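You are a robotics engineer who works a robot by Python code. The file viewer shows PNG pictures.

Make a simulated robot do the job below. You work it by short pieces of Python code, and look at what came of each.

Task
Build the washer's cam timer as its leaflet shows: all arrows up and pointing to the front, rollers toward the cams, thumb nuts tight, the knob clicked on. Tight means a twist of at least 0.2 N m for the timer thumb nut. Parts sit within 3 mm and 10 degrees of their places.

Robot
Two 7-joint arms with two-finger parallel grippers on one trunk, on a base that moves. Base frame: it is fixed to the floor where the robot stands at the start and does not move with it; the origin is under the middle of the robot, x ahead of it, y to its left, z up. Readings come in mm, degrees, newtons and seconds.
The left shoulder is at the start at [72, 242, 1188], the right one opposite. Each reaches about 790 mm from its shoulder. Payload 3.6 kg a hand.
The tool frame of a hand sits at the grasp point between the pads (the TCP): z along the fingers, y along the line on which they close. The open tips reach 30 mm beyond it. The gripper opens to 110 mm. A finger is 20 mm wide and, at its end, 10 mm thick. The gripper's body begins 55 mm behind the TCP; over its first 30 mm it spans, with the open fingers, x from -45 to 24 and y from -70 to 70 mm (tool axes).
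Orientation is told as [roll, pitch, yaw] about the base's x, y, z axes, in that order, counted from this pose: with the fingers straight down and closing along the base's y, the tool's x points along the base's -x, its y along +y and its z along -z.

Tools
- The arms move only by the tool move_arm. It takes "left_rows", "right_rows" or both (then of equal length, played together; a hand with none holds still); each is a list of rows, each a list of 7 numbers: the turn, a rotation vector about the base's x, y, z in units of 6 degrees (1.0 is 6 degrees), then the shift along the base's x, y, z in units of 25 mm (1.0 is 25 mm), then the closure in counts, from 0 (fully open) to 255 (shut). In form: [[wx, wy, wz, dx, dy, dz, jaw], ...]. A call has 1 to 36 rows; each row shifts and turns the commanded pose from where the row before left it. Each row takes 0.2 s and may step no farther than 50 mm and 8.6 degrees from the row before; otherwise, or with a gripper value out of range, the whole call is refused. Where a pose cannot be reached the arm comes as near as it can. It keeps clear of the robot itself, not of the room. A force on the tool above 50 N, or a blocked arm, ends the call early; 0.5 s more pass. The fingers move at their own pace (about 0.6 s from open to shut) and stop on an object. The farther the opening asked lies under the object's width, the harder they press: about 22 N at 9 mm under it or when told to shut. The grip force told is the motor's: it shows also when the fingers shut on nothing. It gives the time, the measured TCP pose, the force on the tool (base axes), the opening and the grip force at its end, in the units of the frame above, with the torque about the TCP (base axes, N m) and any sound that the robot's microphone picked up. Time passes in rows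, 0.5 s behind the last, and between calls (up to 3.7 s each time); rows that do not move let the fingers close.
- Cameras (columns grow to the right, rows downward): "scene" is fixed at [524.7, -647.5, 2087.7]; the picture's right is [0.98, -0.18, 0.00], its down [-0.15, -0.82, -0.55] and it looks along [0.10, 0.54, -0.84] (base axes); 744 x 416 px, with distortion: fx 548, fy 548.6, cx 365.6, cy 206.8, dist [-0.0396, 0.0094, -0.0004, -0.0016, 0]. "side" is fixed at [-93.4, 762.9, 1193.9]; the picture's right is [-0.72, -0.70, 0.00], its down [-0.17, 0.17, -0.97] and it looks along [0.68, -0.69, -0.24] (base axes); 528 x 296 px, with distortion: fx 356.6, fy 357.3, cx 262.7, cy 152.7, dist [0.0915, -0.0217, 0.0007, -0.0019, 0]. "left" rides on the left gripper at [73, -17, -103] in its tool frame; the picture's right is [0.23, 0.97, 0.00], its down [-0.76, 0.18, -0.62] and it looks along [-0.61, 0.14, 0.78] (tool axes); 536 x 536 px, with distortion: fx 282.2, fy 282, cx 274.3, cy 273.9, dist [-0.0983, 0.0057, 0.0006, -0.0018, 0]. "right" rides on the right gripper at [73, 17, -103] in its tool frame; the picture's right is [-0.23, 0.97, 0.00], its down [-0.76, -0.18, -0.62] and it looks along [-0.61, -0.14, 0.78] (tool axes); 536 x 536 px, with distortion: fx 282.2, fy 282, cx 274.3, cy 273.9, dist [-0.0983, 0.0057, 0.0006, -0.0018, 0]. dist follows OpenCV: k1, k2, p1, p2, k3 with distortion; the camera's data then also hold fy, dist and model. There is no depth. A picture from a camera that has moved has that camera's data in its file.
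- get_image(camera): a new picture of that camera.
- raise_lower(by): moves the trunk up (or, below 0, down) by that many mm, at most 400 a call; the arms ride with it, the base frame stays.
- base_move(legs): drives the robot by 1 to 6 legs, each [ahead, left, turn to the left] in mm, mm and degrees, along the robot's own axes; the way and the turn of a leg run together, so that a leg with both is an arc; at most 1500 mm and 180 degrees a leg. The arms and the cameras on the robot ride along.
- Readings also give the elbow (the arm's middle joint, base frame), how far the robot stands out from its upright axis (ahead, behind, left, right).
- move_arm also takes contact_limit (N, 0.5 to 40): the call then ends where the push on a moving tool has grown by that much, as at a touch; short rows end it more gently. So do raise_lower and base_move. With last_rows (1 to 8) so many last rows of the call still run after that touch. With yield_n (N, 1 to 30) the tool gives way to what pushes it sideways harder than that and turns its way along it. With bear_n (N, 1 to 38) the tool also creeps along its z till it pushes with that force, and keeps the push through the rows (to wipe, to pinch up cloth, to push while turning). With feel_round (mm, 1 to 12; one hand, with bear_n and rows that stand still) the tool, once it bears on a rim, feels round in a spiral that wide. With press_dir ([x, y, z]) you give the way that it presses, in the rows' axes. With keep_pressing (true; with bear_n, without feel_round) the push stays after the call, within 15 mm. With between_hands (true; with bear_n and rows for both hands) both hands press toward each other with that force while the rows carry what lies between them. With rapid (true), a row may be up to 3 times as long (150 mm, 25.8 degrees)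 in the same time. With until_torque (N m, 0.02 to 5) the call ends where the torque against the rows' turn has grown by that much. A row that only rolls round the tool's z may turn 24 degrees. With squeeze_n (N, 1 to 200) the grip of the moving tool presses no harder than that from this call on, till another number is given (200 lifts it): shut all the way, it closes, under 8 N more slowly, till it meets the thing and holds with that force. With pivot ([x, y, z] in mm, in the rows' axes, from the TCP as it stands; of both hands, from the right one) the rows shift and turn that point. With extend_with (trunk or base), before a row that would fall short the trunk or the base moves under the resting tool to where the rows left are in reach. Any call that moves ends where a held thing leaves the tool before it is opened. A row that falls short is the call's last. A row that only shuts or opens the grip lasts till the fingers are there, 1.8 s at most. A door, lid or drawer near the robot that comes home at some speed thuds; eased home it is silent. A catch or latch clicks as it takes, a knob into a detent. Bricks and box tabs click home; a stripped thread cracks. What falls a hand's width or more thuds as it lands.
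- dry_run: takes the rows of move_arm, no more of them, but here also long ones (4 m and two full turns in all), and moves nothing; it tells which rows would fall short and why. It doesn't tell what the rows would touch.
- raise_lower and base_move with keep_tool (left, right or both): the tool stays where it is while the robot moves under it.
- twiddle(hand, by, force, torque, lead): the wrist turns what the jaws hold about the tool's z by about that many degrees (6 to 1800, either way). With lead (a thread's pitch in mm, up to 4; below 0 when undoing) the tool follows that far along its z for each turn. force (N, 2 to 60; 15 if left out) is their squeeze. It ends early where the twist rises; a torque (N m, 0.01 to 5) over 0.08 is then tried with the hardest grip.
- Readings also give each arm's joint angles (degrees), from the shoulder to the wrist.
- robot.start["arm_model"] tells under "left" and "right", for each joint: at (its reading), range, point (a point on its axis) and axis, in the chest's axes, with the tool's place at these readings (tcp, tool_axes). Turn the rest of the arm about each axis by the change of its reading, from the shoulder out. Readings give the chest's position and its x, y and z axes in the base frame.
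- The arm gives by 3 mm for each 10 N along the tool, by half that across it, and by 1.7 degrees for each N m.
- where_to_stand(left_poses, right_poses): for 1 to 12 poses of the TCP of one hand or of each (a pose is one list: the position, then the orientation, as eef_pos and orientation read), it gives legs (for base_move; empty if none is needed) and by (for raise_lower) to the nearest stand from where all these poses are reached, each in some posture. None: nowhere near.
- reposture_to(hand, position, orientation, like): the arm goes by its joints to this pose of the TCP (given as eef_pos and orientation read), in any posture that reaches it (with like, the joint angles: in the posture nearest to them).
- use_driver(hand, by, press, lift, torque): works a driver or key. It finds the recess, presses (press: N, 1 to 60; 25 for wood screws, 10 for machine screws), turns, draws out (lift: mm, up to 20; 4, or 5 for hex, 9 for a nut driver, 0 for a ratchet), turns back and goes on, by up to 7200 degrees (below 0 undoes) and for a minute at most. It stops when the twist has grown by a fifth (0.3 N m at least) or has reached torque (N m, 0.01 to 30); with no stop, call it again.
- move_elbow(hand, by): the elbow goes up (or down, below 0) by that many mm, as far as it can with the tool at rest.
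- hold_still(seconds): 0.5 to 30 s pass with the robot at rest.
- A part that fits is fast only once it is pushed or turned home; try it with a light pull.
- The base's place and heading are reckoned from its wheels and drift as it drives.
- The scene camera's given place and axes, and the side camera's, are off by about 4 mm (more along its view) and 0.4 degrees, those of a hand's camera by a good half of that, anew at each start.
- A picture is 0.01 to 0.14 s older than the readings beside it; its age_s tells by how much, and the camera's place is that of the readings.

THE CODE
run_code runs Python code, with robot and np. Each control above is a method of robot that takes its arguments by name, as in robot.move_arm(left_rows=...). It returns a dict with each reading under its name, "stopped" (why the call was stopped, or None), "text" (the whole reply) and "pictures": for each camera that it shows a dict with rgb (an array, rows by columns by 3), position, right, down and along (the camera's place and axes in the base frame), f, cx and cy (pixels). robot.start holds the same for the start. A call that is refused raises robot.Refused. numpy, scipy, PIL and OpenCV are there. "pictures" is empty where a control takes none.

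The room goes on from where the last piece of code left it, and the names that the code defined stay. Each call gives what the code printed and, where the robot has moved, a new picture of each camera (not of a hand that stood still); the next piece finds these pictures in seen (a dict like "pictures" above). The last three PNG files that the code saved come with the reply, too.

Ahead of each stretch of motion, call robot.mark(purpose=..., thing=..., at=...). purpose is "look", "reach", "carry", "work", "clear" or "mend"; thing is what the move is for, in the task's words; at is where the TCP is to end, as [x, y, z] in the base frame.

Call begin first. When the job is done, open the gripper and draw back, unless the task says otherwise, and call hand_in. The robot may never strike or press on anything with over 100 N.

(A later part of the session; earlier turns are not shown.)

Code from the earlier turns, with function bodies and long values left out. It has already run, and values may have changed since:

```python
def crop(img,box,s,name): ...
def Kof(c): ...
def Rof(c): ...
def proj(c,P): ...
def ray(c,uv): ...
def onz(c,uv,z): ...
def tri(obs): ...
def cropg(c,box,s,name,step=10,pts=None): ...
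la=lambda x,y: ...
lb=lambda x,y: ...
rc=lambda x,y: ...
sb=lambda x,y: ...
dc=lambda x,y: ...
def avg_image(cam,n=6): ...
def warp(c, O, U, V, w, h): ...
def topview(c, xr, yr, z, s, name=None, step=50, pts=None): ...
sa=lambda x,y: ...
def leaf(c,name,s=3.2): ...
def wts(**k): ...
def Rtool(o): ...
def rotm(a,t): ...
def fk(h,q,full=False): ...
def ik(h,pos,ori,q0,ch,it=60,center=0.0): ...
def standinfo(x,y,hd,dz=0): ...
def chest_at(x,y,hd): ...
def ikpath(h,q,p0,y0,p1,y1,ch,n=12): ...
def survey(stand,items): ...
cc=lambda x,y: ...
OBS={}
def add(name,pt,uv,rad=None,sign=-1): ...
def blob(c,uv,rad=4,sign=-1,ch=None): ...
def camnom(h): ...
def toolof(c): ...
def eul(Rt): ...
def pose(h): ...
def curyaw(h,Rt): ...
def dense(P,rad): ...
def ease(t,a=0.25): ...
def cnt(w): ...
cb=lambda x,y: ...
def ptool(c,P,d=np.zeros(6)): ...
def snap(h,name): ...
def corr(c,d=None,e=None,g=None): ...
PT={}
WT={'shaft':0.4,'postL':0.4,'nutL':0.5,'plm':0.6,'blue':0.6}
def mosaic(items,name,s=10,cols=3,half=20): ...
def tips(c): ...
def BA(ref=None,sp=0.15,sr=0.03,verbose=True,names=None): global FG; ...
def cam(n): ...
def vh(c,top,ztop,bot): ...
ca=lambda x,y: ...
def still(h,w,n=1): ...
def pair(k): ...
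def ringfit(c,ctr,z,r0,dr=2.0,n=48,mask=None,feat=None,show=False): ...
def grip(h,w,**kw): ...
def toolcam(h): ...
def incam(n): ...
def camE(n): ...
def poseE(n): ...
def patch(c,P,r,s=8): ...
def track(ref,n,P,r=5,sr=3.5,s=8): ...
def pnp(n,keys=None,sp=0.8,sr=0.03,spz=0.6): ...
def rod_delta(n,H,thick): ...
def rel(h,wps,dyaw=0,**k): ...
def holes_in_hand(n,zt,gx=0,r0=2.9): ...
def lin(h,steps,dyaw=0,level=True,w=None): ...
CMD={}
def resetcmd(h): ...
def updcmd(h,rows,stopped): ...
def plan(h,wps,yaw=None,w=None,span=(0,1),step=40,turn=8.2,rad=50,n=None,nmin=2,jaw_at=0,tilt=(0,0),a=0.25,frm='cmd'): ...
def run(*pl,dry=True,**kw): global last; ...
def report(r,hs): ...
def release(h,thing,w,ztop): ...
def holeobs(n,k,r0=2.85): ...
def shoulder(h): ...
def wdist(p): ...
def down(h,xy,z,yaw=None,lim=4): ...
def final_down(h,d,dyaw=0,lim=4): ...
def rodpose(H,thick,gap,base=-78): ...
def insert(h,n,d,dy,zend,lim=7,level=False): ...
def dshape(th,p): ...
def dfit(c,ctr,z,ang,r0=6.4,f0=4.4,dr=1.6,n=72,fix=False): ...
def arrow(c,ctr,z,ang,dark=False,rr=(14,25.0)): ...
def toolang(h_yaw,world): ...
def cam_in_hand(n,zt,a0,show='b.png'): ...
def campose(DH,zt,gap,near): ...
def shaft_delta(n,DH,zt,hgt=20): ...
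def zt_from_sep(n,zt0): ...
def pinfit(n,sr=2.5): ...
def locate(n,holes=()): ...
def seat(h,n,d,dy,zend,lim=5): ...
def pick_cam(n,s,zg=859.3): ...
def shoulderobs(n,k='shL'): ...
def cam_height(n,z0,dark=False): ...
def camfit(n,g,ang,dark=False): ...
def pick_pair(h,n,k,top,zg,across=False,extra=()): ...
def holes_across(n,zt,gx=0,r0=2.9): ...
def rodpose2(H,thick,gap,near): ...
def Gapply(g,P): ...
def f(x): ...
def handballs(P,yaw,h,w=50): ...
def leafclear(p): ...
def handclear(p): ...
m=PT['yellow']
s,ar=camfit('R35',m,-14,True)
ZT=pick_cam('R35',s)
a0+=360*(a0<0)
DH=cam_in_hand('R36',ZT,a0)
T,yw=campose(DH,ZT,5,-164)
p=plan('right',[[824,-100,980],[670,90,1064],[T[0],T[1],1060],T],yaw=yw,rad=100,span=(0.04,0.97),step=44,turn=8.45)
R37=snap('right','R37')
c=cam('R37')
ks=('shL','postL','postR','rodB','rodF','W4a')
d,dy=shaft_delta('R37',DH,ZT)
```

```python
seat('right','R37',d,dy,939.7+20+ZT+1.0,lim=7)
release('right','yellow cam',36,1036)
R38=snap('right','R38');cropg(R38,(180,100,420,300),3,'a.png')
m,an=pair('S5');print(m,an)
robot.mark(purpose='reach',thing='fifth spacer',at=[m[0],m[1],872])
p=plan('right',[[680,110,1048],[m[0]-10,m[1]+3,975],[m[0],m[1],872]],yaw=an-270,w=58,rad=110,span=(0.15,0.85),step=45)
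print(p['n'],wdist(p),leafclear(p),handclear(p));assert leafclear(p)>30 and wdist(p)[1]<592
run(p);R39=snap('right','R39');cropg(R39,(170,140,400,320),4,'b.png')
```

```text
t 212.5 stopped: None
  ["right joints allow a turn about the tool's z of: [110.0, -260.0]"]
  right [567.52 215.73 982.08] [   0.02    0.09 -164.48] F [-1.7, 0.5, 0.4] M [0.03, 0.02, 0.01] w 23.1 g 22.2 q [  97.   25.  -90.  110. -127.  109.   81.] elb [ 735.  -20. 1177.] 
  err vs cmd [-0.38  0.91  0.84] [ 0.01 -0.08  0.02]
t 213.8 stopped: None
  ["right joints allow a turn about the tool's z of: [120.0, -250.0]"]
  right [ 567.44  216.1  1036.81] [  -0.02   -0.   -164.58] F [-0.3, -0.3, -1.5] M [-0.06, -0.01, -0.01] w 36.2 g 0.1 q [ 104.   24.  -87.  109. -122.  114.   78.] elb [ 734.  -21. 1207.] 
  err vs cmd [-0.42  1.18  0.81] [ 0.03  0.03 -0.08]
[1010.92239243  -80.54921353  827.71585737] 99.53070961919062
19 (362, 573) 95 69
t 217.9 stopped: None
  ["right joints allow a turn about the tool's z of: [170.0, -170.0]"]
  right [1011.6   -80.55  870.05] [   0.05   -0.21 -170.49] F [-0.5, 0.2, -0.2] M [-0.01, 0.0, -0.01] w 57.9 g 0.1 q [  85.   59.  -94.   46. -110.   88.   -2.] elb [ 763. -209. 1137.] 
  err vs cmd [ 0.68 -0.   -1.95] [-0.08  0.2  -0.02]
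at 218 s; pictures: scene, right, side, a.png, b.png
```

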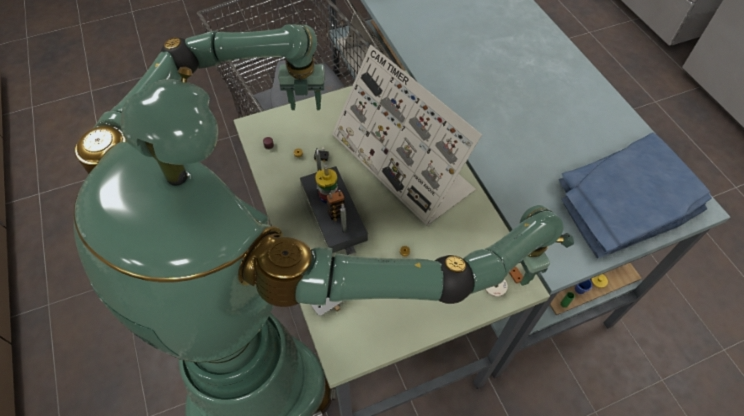

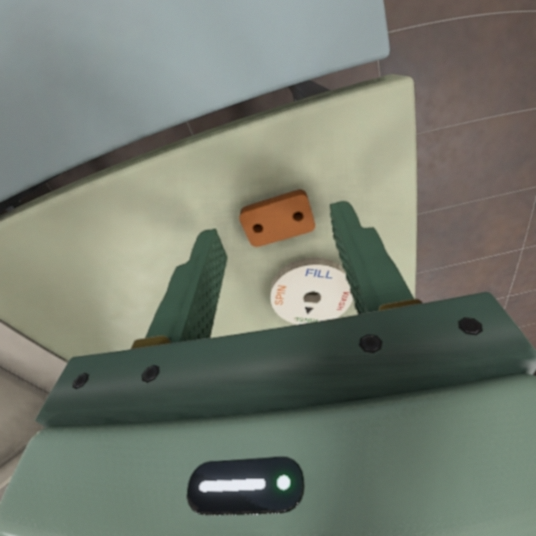

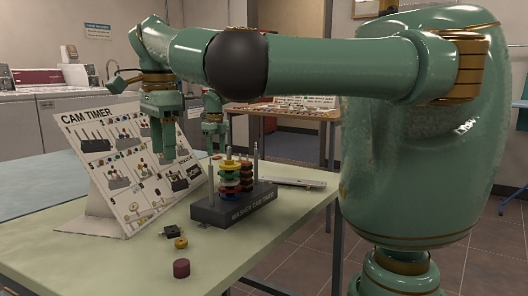

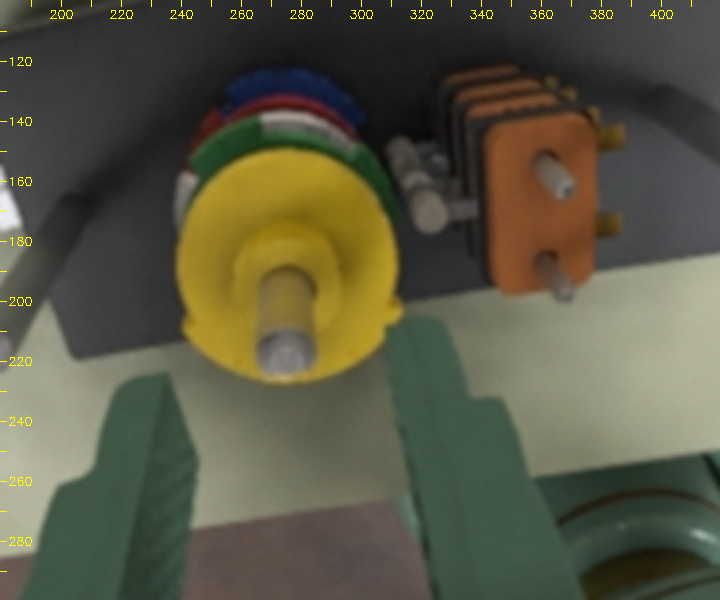

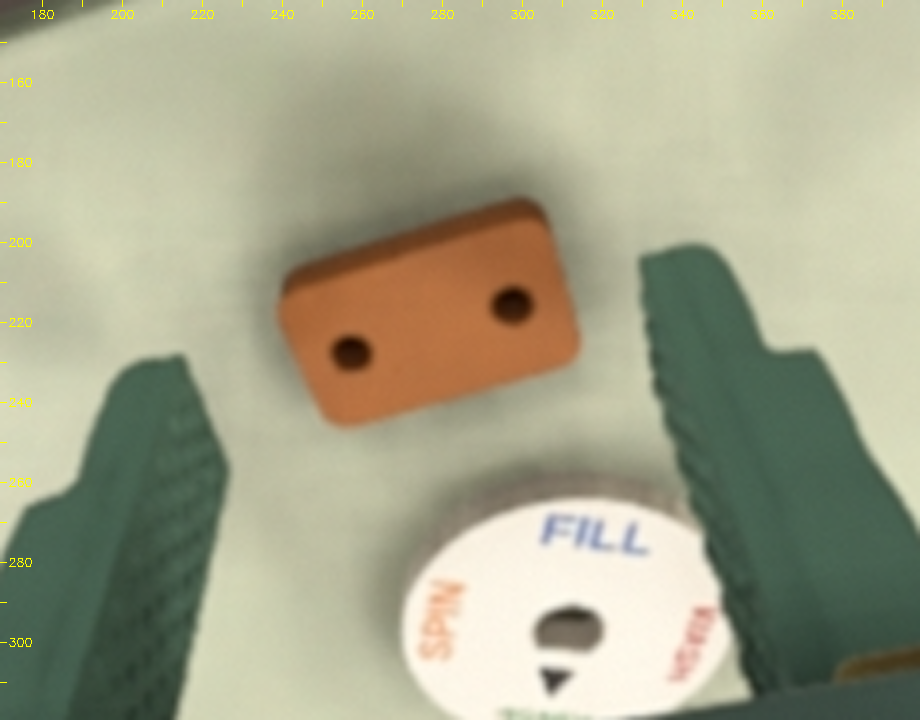

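```python
m,an=pair('W4');print(m,an)
robot.mark(purpose='reach',thing='fifth switch',at=[m[0],m[1],853])
p=plan('left',[[m[0],m[1],960],[m[0],m[1],870]],yaw=an-270,rad=60,span=(0.0,0.7),step=40)
print(p['n'],wdist(p),leafclear(p),handclear(p));assert leafclear(p)>25
run(p);L32=snap('left','L32');cropg(L32,(180,140,380,320),3,'b.png')
```

```text
[564.40229752 386.2298151  831.53063306] 162.5731324231869
6 (496, 521) 51 505
t 219.4 stopped: None
  ["left joints allow a turn about the tool's z of: [110.0, -240.0]"]
  left [564.9  384.1  869.86] [   0.22    0.01 -107.44] F [0.0, 0.8, -0.6] M [-0.04, 0.02, -0.02] w 56.3 g 0.0 q [  78.   13.  -82.   71.  104. -105.  -63.] elb [ 275.  408. 1083.] 
  err vs cmd [ 0.5  -2.13 -0.14] [-0.06 -0.21 -0.01]
at 219 s; pictures: scene, left, side, b.png
```

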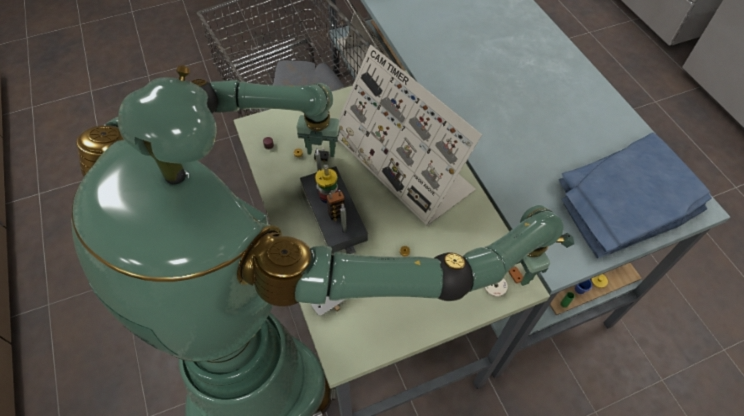

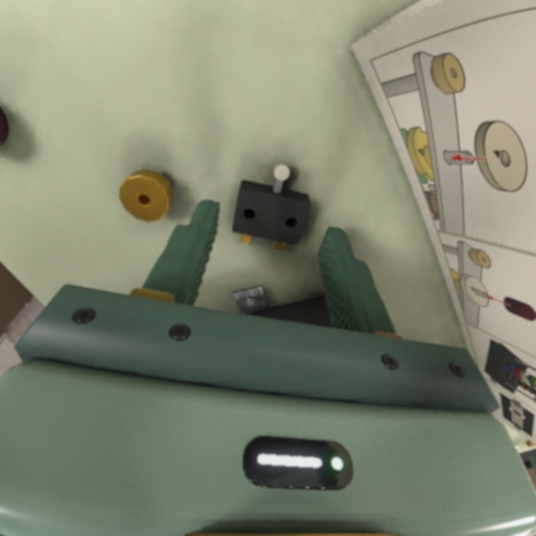

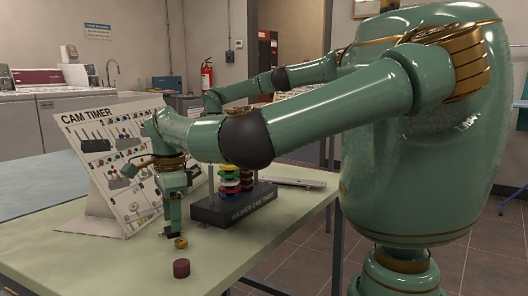

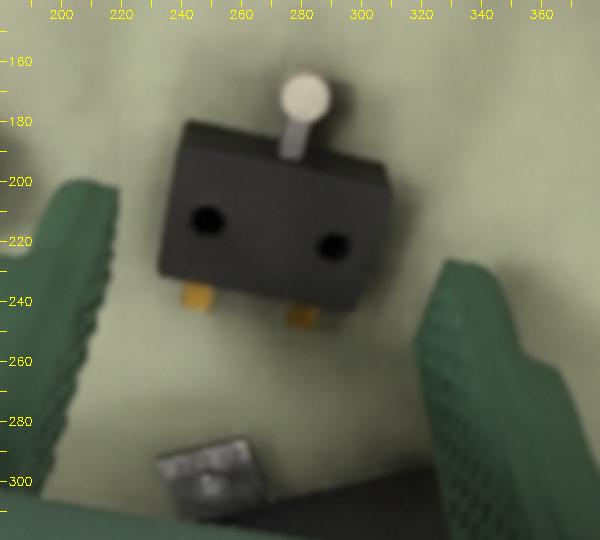

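```python
z0=pick_pair('left','L32','W4',831.7,853)
L33=snap('left','L33');ZT=z0
H,z1=zt_from_sep('L33',z0);print(H.round(2),z0,z1)
T,an=rodpose(H,12,7);print(T,an)
robot.mark(purpose='carry',thing='fifth switch',at=[T[0],T[1],975])
p=plan('left',[[563,386,1035],[566,270,1056],[T[0],T[1],1052],T],yaw=an,rad=70,span=(0.2,0.85),step=42)
print(p['n'],wdist(p),leafclear(p),handclear(p),np.c_[p['P'],p['Y']].round(0).tolist());assert leafclear(p)>25
run(p);L34=snap('left','L34');cropg(L34,(170,60,400,320),3,'a.png')
add('L34','plb',proj(cam('L34'),PT['plb'])[0],4);WT[('L34','plb')]=0.6
locate('L34');H2=holes_in_hand('L34',ZT,H[0,0]);print(H2.round(2));d,dy=rod_delta('L34',H2,12)
```

```text
L32 E [-0.13 -0.46  0.11 -0.    0.    0.  ] {'W4a': [-0.0, -0.0], 'W4b': [0.0, 0.0]}
t 220.6 stopped: None
  ["left joints allow a turn about the tool's z of: [100.0, -240.0]"]
  left [564.34 387.57 854.16] [   0.36    0.04 -107.38] F [1.5, 0.9, -0.6] M [0.02, 0.02, 0.01] w 56.3 g 0.0 q [  76.   13.  -82.   69.  101. -103.  -66.] elb [ 276.  404. 1076.] 
  err vs cmd [ 0.06 -0.18  1.2 ] [-0.04 -0.25  0.05]
t 221.2 stopped: None
  ["left joints allow a turn about the tool's z of: [100.0, -240.0]"]
  left [564.13 388.11 852.82] [   0.24   -0.04 -107.42] F [-0.1, -0.2, 0.1] M [0.01, -0.01, 0.01] w 39.2 g 21.9 q [  76.   13.  -81.   69.  101. -103.  -66.] elb [ 275.  405. 1076.] [0.14, -0.12, 0.47]
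  err vs cmd [-0.17  0.41 -0.54] [-0.07 -0.02 -0.01]
[[ -1.81 -11.98  21.63]
 [ -1.93  12.1   21.63]] 21.628566303552134 21.229287576542774
[ 581.00482653  157.79845838 1000.46358581] -76.72712526590564
14 (474, 529) 45 366 [[564.0, 388.0, 853.0, -107.0], [564.0, 388.0, 859.0, -107.0], [564.0, 387.0, 877.0, -107.0], [564.0, 387.0, 906.0, -107.0], [564.0, 387.0, 945.0, -105.0], [563.0, 385.0, 986.0, -101.0], [564.0, 369.0, 1023.0, -97.0], [564.0, 335.0, 1044.0, -93.0], [566.0, 295.0, 1050.0, -89.0], [569.0, 254.0, 1054.0, -86.0], [574.0, 214.0, 1054.0, -82.0], [579.0, 176.0, 1046.0, -78.0], [581.0, 159.0, 1024.0, -77.0], [581.0, 158.0, 1006.0, -77.0], [581.0, 158.0, 1000.0, -77.0]]
t 224.4 stopped: None
  ["left joints allow a turn about the tool's z of: [200.0, -210.0]"]
  left [580.64 157.25 998.21] [ -0.21  -0.21 -76.63] F [0.0, -0.3, -0.7] M [0.0, 0.02, -0.05] w 39.2 g 22.0 q [ 102.   -6.  -94.   87.  127. -104.    3.] elb [ 360.  344. 1206.] 
  err vs cmd [-0.37 -0.55 -2.26] [-0.25  0.15  0.1 ]
pin [-0.83 -0.32] 0.57
L34 E [ 0.77  0.36  0.52 -0.01 -0.01  0.01] {'plb': [1.1, 0.7], 'shaft': [-0.0, -0.0]}
[[ -1.71 -12.18  21.63]
 [ -1.84  11.98  21.63]]
delta [-0.15  0.28 -5.27] dyaw 0.21 hole sep 24.16 true TCP [581.41 157.61 998.72]
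at 224 s; pictures: scene, left, side, a.png
```

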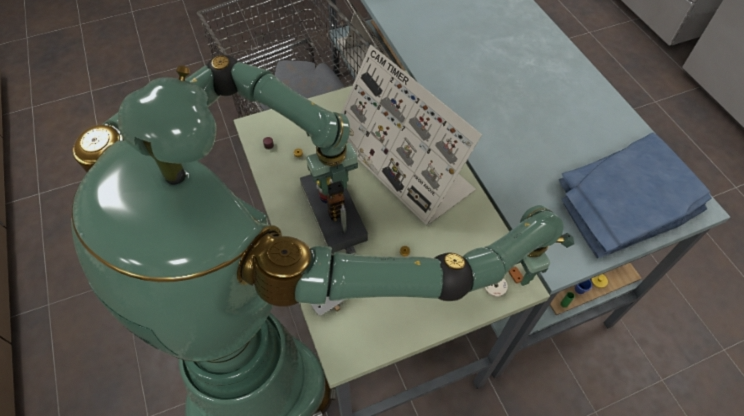

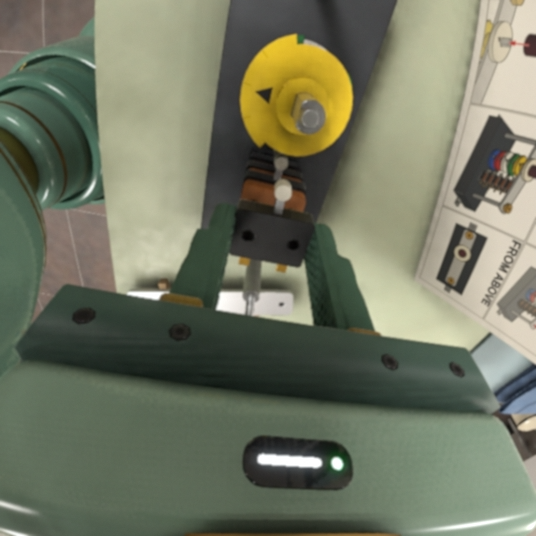

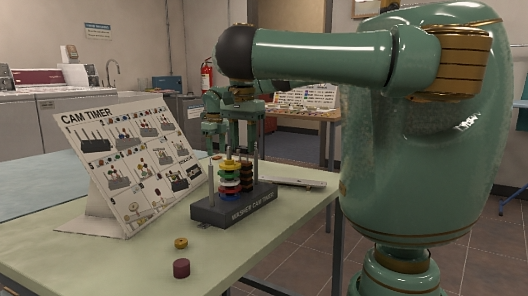

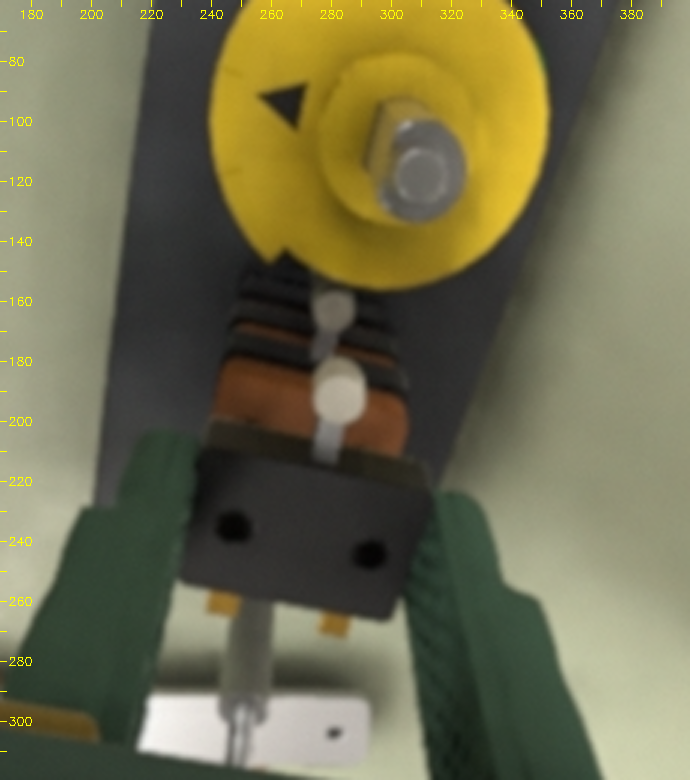

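```python
seat('left','L34',d,dy,939.7+12+ZT+1.2,lim=7)
release('left','fifth switch',52,1035)
L35=snap('left','L35');cropg(L35,(170,60,400,320),3,'a.png')
pc=(PT['pla']+PT['plb'])/2;print(pc,np.degrees(np.arctan2(*(PT['plb']-PT['pla'])[[1,0]])),shoulder('left'),shoulder('right'))
for yw in (27,-153):
    p=plan('left',[[585,20,1035],[pc[0],pc[1],950],[pc[0],pc[1],856]],yaw=yw)
    print(yw,wdist(p),robot.dry_run(left_rows=p['rows'])['text'])
wts(right_poses=[[pc[0],pc[1],856,0,0,27],[pc[0],pc[1],920,0,0,27],[950,-101,853,0,0,-100]])
```

```text
t 226.6 stopped: None
  ["left joints allow a turn about the tool's z of: [200.0, -210.0]"]
  left [581.93 157.19 975.61] [ -0.12  -0.19 -76.68] F [1.3, -0.8, -0.3] M [0.01, 0.0, 0.01] w 39.2 g 21.4 q [ 100.   -6.  -95.   87.  124. -102.    2.] elb [ 361.  346. 1191.] 
  err vs cmd [ 1.16 -0.75 -0.1 ] [-0.15  0.03 -0.19]
t 227.9 stopped: None
  ["left joints allow a turn about the tool's z of: [210.0, -200.0]"]
  left [ 579.98  156.83 1036.03] [ -0.15  -0.29 -76.62] F [-0.9, -0.2, -0.6] M [-0.04, 0.02, -0.01] w 52.4 g 0.2 q [ 107.   -6.  -92.   87.  133. -106.    3.] elb [ 358.  342. 1231.] 
  err vs cmd [-1.02 -0.96  1.03] [-0.23  0.03 -0.1 ]
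[590.97169866 -48.31968419 837.07189931] 26.75748836597656 [ 104.77756  167.40134 1186.4661 ] [ 455.72596 -165.03284 1186.32108]
27 (477, 550) left hand would fall short: row 7, 8, 9, 10, 11, 12 (row 7: joint 2 at its end (1 is at the shoulder); short by 28.0 mm and 7.0 degrees; no clear posture reaches the last pose from here; it does with the base -71.0 mm ahead and -71.0 to the left; it does with the tool turned by [-27.0, -14.0, 0.0] degrees about the base axes; with extend_with the robot looks for a place from which the rows are in reach)
-153 (477, 550) left hand would fall short: row 5, 6, 7, 8, 9 (row 5: joint 2 at its end (1 is at the shoulder); short by 5.0 mm and 1.0 degrees; no clear posture reaches the last pose from here; it does with the base -71.0 mm ahead and -71.0 to the left; it does with the tool turned by [-9.0, -29.0, 0.0] degrees about the base axes; with extend_with the robot looks for a place from which the rows are in reach)
legs: [[-150.0, -150.0, 0.0], [0.0, 0.0, 15.0]]
by: -100.0
at 228 s; pictures: scene, left, side, a.png
```

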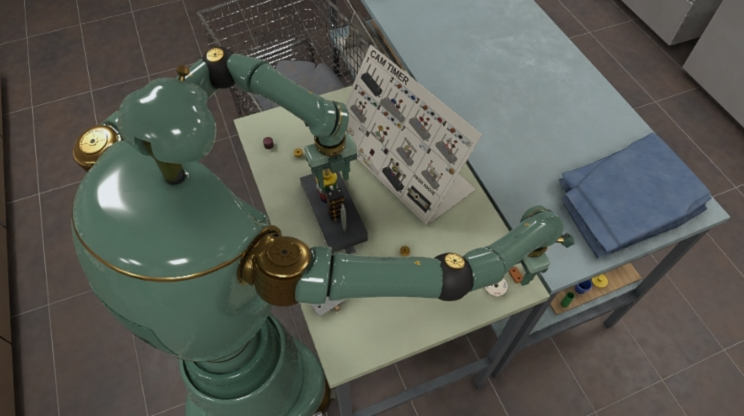

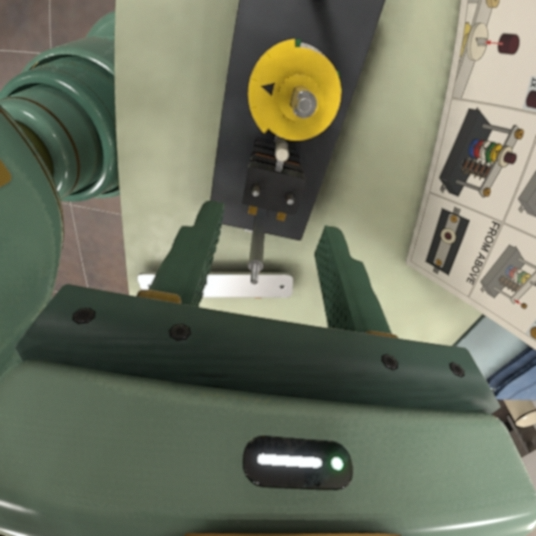

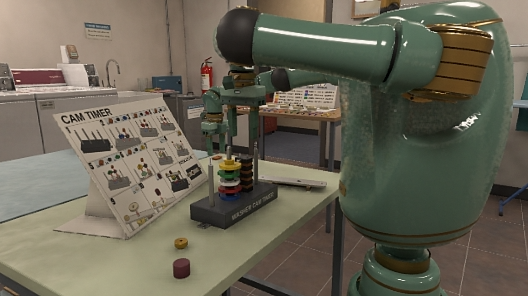

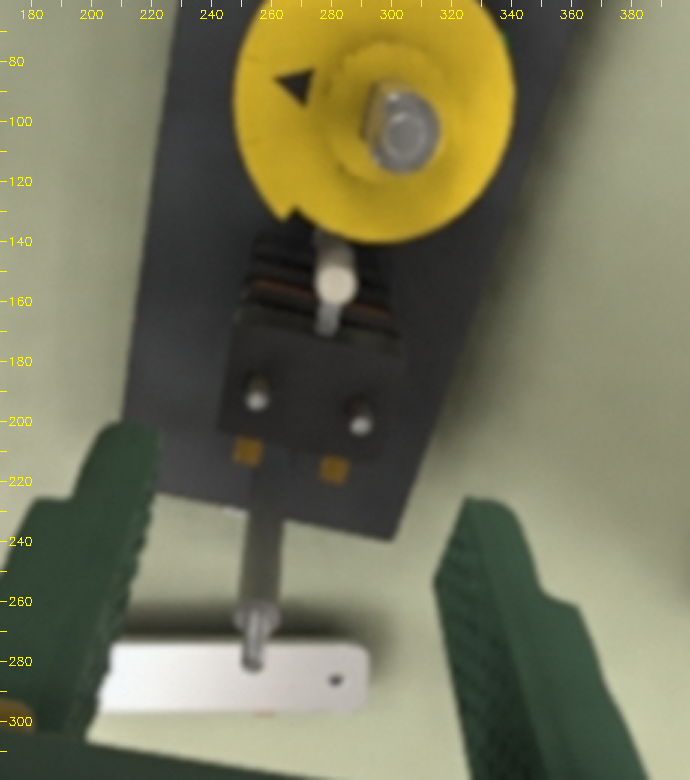

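```python
m=PT['nutL'];print(m)
robot.mark(purpose='reach',thing='left thumb nut',at=[m[0],m[1],885])
p=plan('left',[[555,225,1050],[m[0],m[1],1030],[m[0],m[1],885]],yaw=-90,w=46,rad=100,span=(0.1,0.8),step=44)
print(p['n'],wdist(p),leafclear(p),np.c_[p['P'],p['Y']].round(0).tolist())
run(p);L36=snap('left','L36');cropg(L36,(180,140,380,320),3,'a.png')
u=(PT['pla']-PT['plb']);u/=np.linalg.norm(u);gp=pc+12*u;print(gp)
for ps in ([[gp[0],gp[1],856,0,0,27]],[[gp[0],gp[1],856,0,0,-153]],[[gp[0],gp[1],856,0,0,27],[gp[0],gp[1],890,0,0,27]],[[950,-101,853,0,0,-100]]): wts(right_poses=ps)
p0,Rt=pose('right')
print(robot.dry_run(right_rows=[[0,0,(27+170.5)/12,*((np.array([700,-60,950])-p0)/25),0],[0,0,(27+170.5)/12,*((np.array([gp[0],gp[1],856])-[700,-60,950])/25),0]])['text'])
```

```text
[498.15433565 404.21786273 833.35299175]
12 (449, 477) 96 [[581.0, 158.0, 1035.0, -77.0], [578.0, 164.0, 1037.0, -77.0], [571.0, 183.0, 1041.0, -77.0], [559.0, 215.0, 1044.0, -79.0], [546.0, 255.0, 1045.0, -81.0], [533.0, 294.0, 1042.0, -83.0], [521.0, 333.0, 1037.0, -84.0], [509.0, 369.0, 1020.0, -86.0], [501.0, 394.0, 988.0, -88.0], [498.0, 403.0, 947.0, -90.0], [498.0, 404.0, 913.0, -90.0], [498.0, 404.0, 892.0, -90.0], [498.0, 404.0, 885.0, -90.0]]
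t 230.8 stopped: None
  ["left joints allow a turn about the tool's z of: [130.0, -240.0]"]
  left [499.53 405.69 885.33] [ -0.22   0.01 -89.66] F [0.6, -0.1, 0.5] M [0.0, 0.04, 0.03] w 45.5 g 0.0 q [  82.   27.  -87.   88.  108. -103.  -42.] elb [ 211.  448. 1105.] 
  err vs cmd [1.37 1.47 0.33] [0.01 0.22 0.34]
[580.25666965 -53.72225974 837.05371341]
legs: []
by: 100.0
legs: []
by: 100.0
legs: []
by: 100.0
legs: []
by: -100.0
right hand would fall short: row 2 (row 2: joint 4 at its end (1 is at the shoulder); short by 98.0 mm and 63.0 degrees; the last pose is in reach with the trunk moved by 50.0 mm; with extend_with the robot looks for a place from which the rows are in reach)
at 231 s; pictures: scene, left, side, a.png
```

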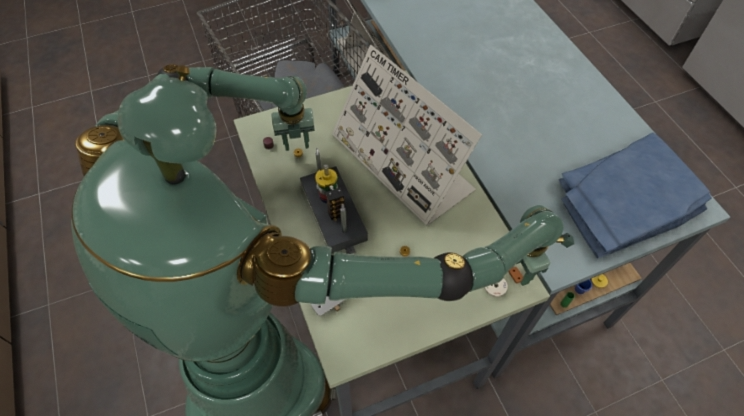

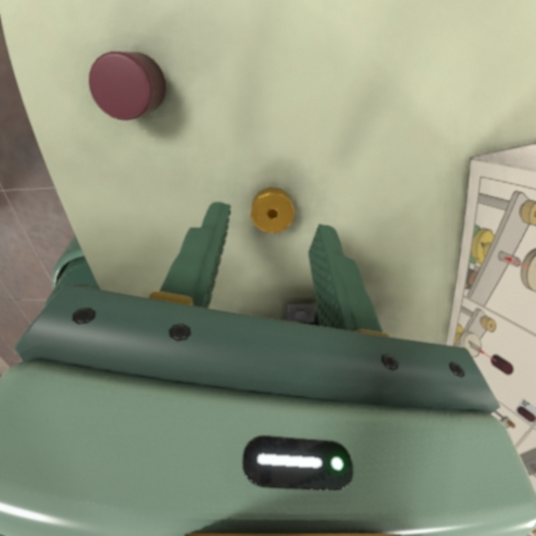

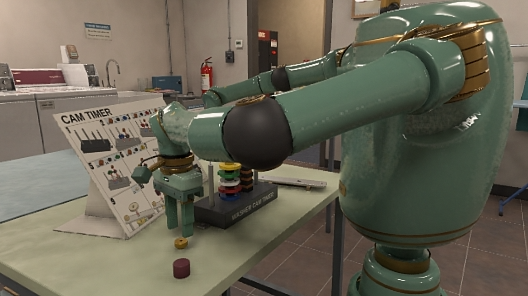

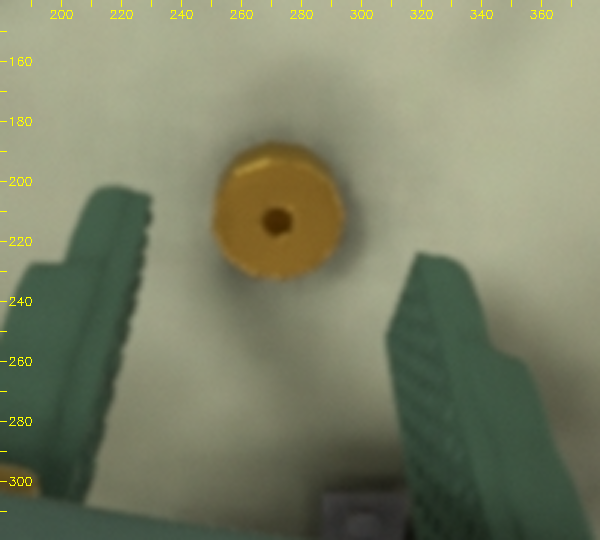

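```python
import inspect
c=cam('R39')
cropg(c,(0,0,536,536),2,'/tmp/a.png',pts=[PT['S5a'],PT['S5b'],PT['dial']])
print(pose('right'),CMD['right'])
```

```text
(array([1011.84629406,  -79.41321467,  869.94642384]), array([[ 0.98626362,  0.16516655, -0.00201835],
       [ 0.16516476, -0.98626546, -0.00102387],
       [-0.00215974,  0.00067645, -0.99999744]])) [array([1010.99806607,  -80.54963088,  871.78326697]), array([[ 0.98620405,  0.16553377, -0.00037908],
       [ 0.16553372, -0.98620412, -0.00015467],
       [-0.00039945,  0.00008979, -0.99999992]]), 8]
at 231 s; pictures: a.png
```

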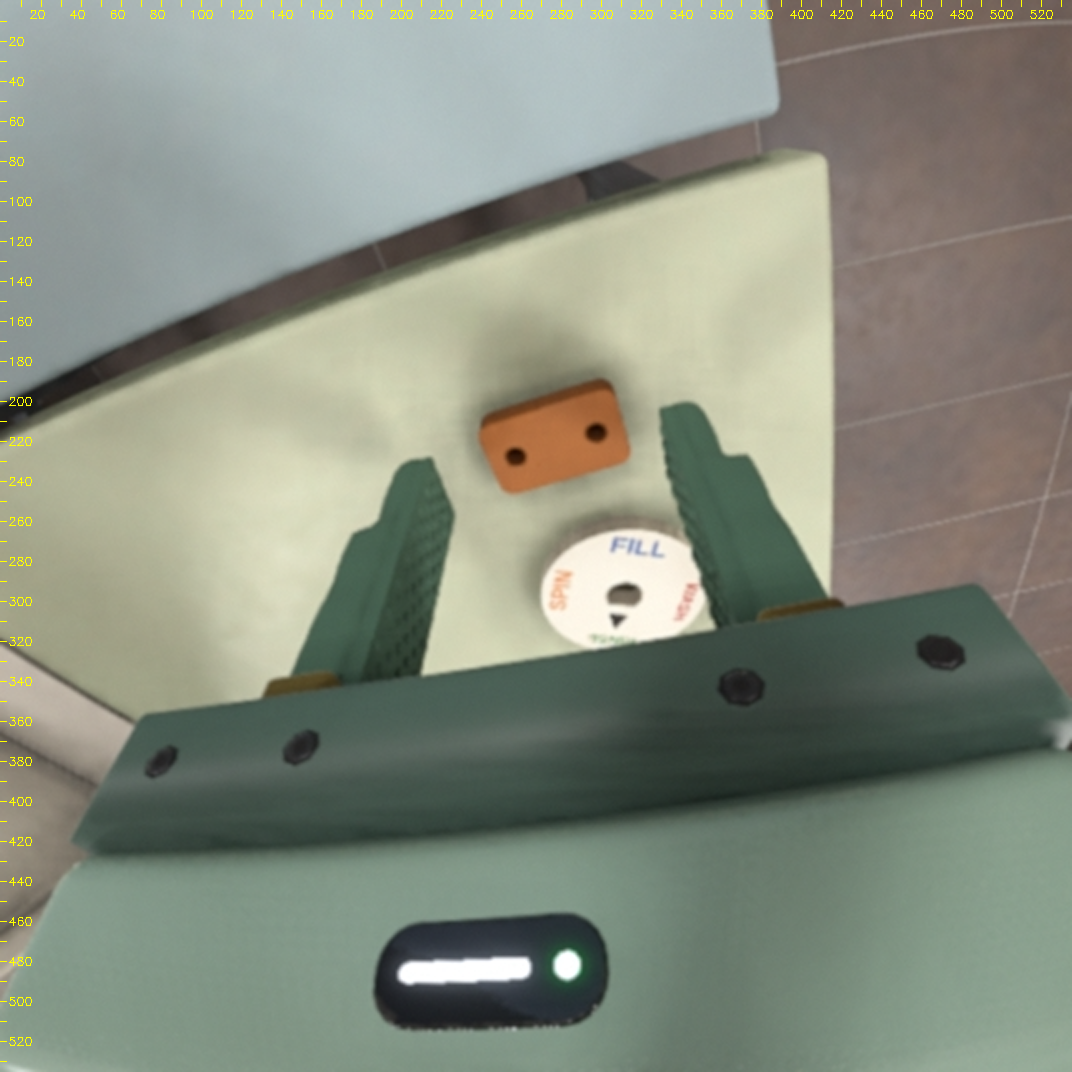

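```python
c=cam('R39')
for k in ['S5a','S5b']:
    print(k,proj(c,PT[k])[0],holeobs('R39',k))
print(poseE('R39'))
```

```text
S5a [295.18888753 217.32486233] [1013.55057292  -93.60655299    2.8552703 ]
S5b [254.57082659 225.98198397] [1007.5262907   -70.35868825    2.79221569]
(array([1011.60345522,  -80.55296973,  870.04940272]), array([[ 0.98625496,  0.16519541, -0.00341191],
       [ 0.16519152, -0.98626053, -0.00139148],
       [-0.0035949 ,  0.00080873, -0.99999321]]))
at 231 s; pictures: none, as the robot has not moved
```

```python
for k in ['S5a','S5b']:
    s=holeobs('R39',k);PT[k][:2]=s[:2]
m,an=pair('S5');print(m,an)
robot.mark(purpose='reach',thing='spacer',at=[float(m[0]),float(m[1]),852])
ZT=pick_pair('right','R39','S5',827.7,852)
print('ZT',ZT)
c=snap('right','R40')
H=holes_in_hand('R40',ZT);print(H,np.linalg.norm(H[0]-H[1]))
```

```text
[1010.53843181  -81.98262062  827.71585737] 104.52766085694088
R39 E [ 0. -0. -0. -0. -0. -0.] {'S5a': [-0.0, 0.0], 'S5b': [0.0, -0.0]}
t 232.3 stopped: None
  ["right joints allow a turn about the tool's z of: [180.0, -160.0]"]
  right [1010.98  -81.49  852.83] [   0.02   -0.26 -165.5 ] F [-0.3, -0.4, -0.6] M [0.0, 0.01, 0.01] w 57.9 g 0.1 q [  82.   57.  -94.   43. -108.   85.   -8.] elb [ 761. -201. 1133.] 
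  err vs cmd [ 1.05  0.49 -0.91] [-0.07  0.23 -0.05]
t 233.0 stopped: None
  ["right joints allow a turn about the tool's z of: [180.0, -160.0]"]
  right [1010.65  -81.62  852.65] [   0.05   -0.28 -165.53] F [0.3, 0.0, -0.4] M [0.01, 0.02, -0.03] w 39.5 g 21.7 q [  82.   57.  -94.   43. -108.   85.   -8.] elb [ 761. -201. 1133.] [0.23, -0.48, -0.04]
  err vs cmd [ 0.6   0.3  -0.99] [-0.1   0.21 -0.07]
ZT 24.79062143727822
[[ -0.29229645 -11.98430309  24.79062144]
 [ -0.2651916   12.13318965  24.79062144]] 24.11750796632018
at 233 s; pictures: scene, right, side
```

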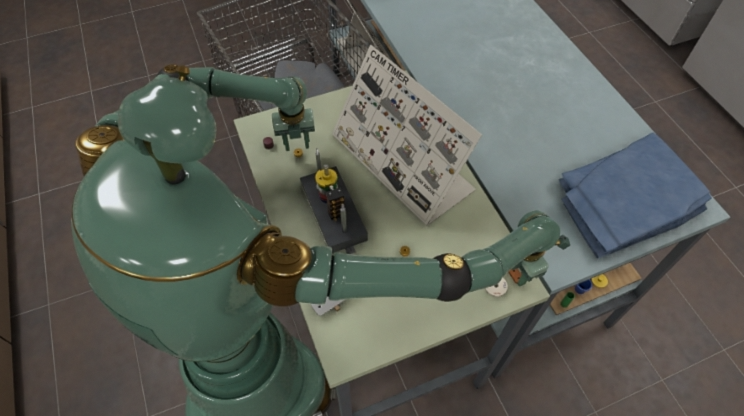

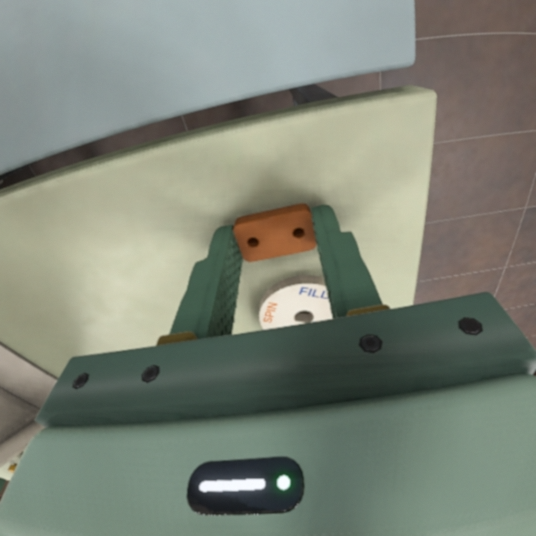

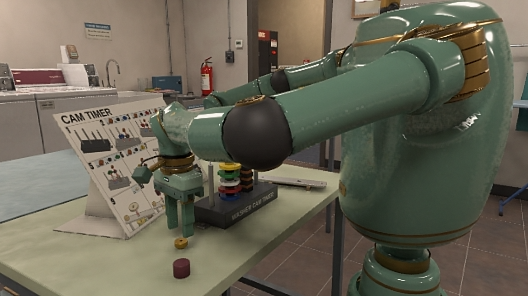

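```python
tp,an=rodpose2(H,8,6,-77);print(tp,an)
p=plan('right',[[1005,-82,915],[800,-20,1020],[600,140,1035],[tp[0],tp[1],1030],tp],yaw=an,rad=70,span=(0.08,0.85),step=45)
print(p['n'],wdist(p),leafclear(p),handclear(p))
print(np.c_[p['P'],p['Y']].round(0))
print(robot.dry_run(right_rows=p['rows'])['text'])
```

```text
[581.35615292 156.24404442 998.62564094] -76.79151805800161
18 (330, 578) 130 106
[[1010.  -82.  854. -165.]
 [1010.  -82.  859. -165.]
 [1008.  -82.  873. -165.]
 [1001.  -80.  896. -161.]
 [ 980.  -74.  922. -154.]
 [ 946.  -64.  945. -146.]
 [ 908.  -53.  965. -139.]
 [ 870.  -41.  984. -131.]
 [ 832.  -28. 1002. -124.]
 [ 794.  -10. 1015. -116.]
 [ 758.   14. 1023. -109.]
 [ 723.   41. 1026. -101.]
 [ 689.   69. 1028.  -94.]
 [ 654.   97. 1031.  -86.]
 [ 621.  123. 1033.  -80.]
 [ 594.  145. 1033.  -77.]
 [ 582.  156. 1018.  -77.]
 [ 581.  156. 1004.  -77.]
 [ 581.  156.  999.  -77.]]
every row is in reach
at 233 s; pictures: scene, side
```

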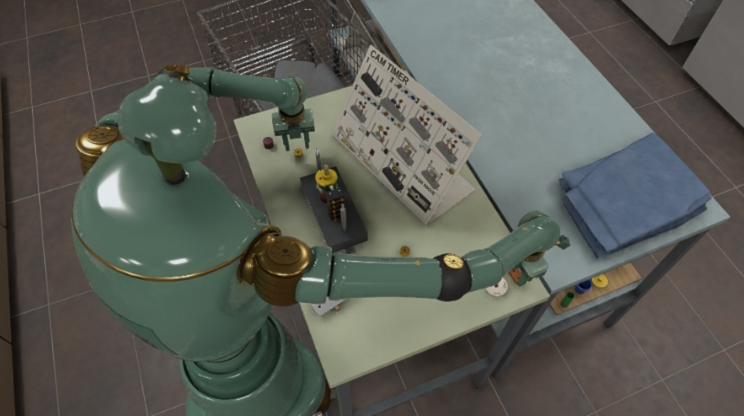

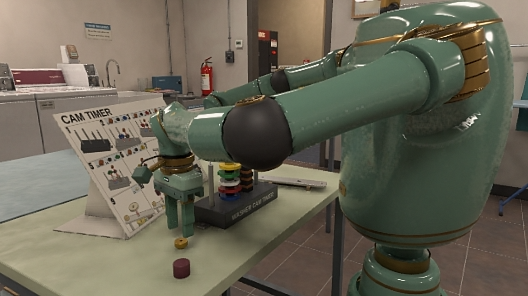

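```python
robot.mark(purpose='carry',thing='spacer',at=[float(tp[0]),float(tp[1]),951.7+8+ZT])
run(p,dry=False)
c=snap('right','R41')
H=holes_in_hand('R41',ZT);print(H)
locate('R41')
try:
    print(shoulderobs('R41'));pnp('R41')
except Exception as e: print('sh',e)
d,dy=rod_delta('R41',H,8)
cE=camE('R41')
cropg(cE,(170,60,370,300),4,'/tmp/a.png',pts=proj(cE,np.array([PT['shaft'],PT['shL'],PT['rodF'],PT['rodB']])))
```

```text
t 237.1 stopped: None
  ["right joints allow a turn about the tool's z of: [200.0, -170.0]"]
  right [583.04 156.56 999.53] [ -0.27   0.04 -76.88] F [0.0, 0.0, -0.3] M [-0.02, 0.01, 0.01] w 39.5 g 21.9 q [ 101.   35.  -92.  121. -123.  107.   -5.] elb [ 757.  -76. 1197.] 
  err vs cmd [1.68 0.31 0.91] [-0.02  0.27 -0.09]
[[ -0.33694802 -12.0574723   24.79062144]
 [ -0.2849722   12.1310366   24.79062144]]
pin [-0.23 -0.91] 0.52
R41 E [ 0.21  0.88 -0.08 -0.   -0.   -0.  ] {'shaft': [0.0, -0.0]}
code24:14: RuntimeWarning: invalid value encountered in divide
  k=g.argmax(1);E=P[np.arange(len(th)),k,:2];w=g.max(1);w=np.sqrt(np.clip(w/np.median(w),0.01,1))
sh Residuals are not finite in the initial point.
delta [-1.7  -1.14 -6.82] dyaw 0.03 hole sep 24.19 true TCP [583.25 157.44 999.45]
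at 237 s; pictures: scene, right, side, a.png
```

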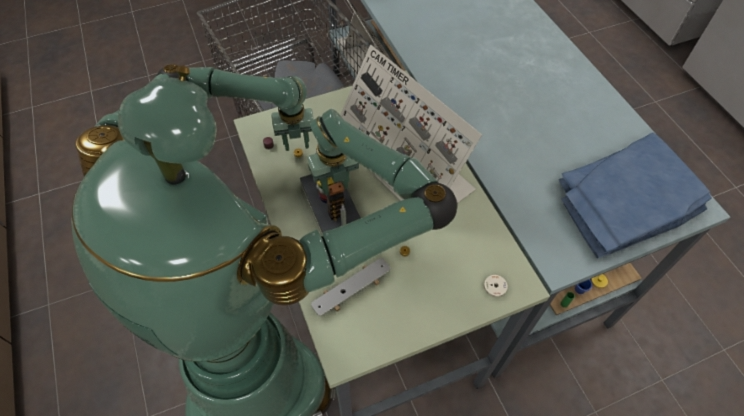

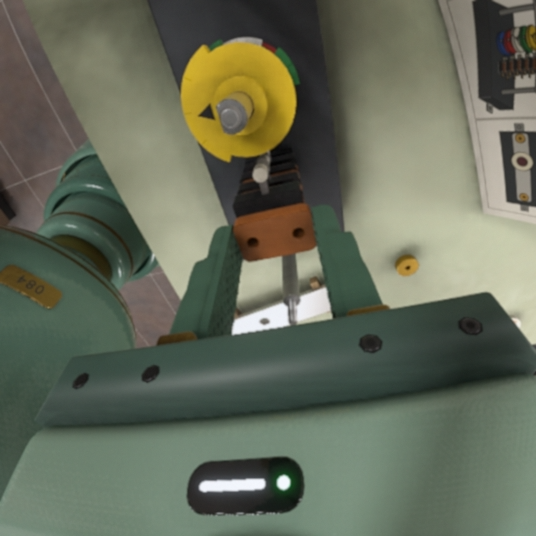

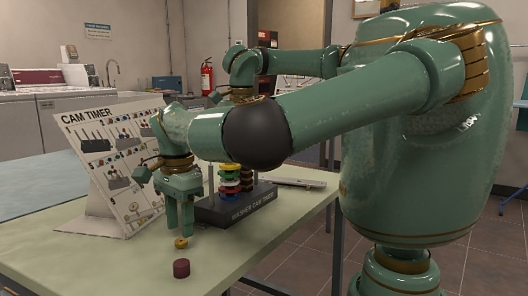

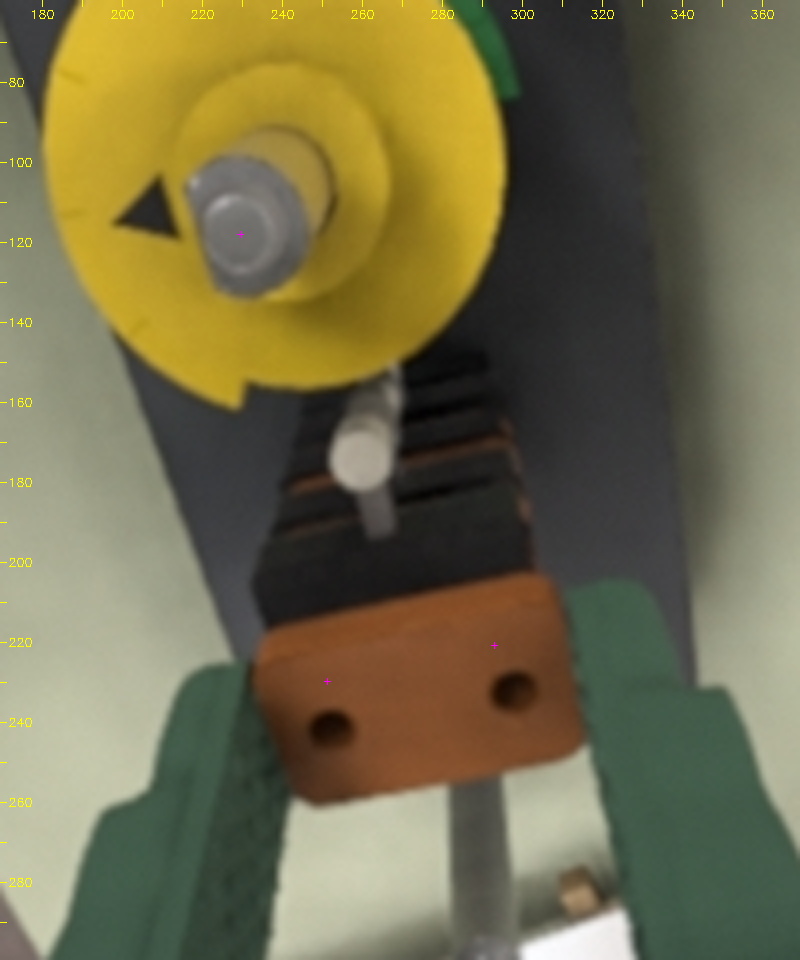

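```python
run(lin('right',[[d[0],d[1],-1.5],[0,0,-2],[0,0,-3],[0,0,-3],[0,0,-3],[0,0,-1.5],[0,0,-1]],dy,level=False),dry=False,contact_limit=7)
c=snap('right','R42')
cropg(cam('R42'),(170,60,370,300),4,'/tmp/a.png')
```

```text
t 238.7 stopped: None
  ["right joints allow a turn about the tool's z of: [200.0, -180.0]"]
  right [580.  155.3 983.5] [ -0.25   0.06 -77.01] F [2.2, -1.9, 1.2] M [-0.02, -0.05, 0.01] w 39.5 g 22.2 q [  99.   35.  -93.  122. -124.  106.   -3.] elb [ 754.  -74. 1188.] 
  err vs cmd [ 0.16  0.17 -0.23] [ 0.    0.23 -0.24]
at 239 s; pictures: scene, right, side, a.png
```

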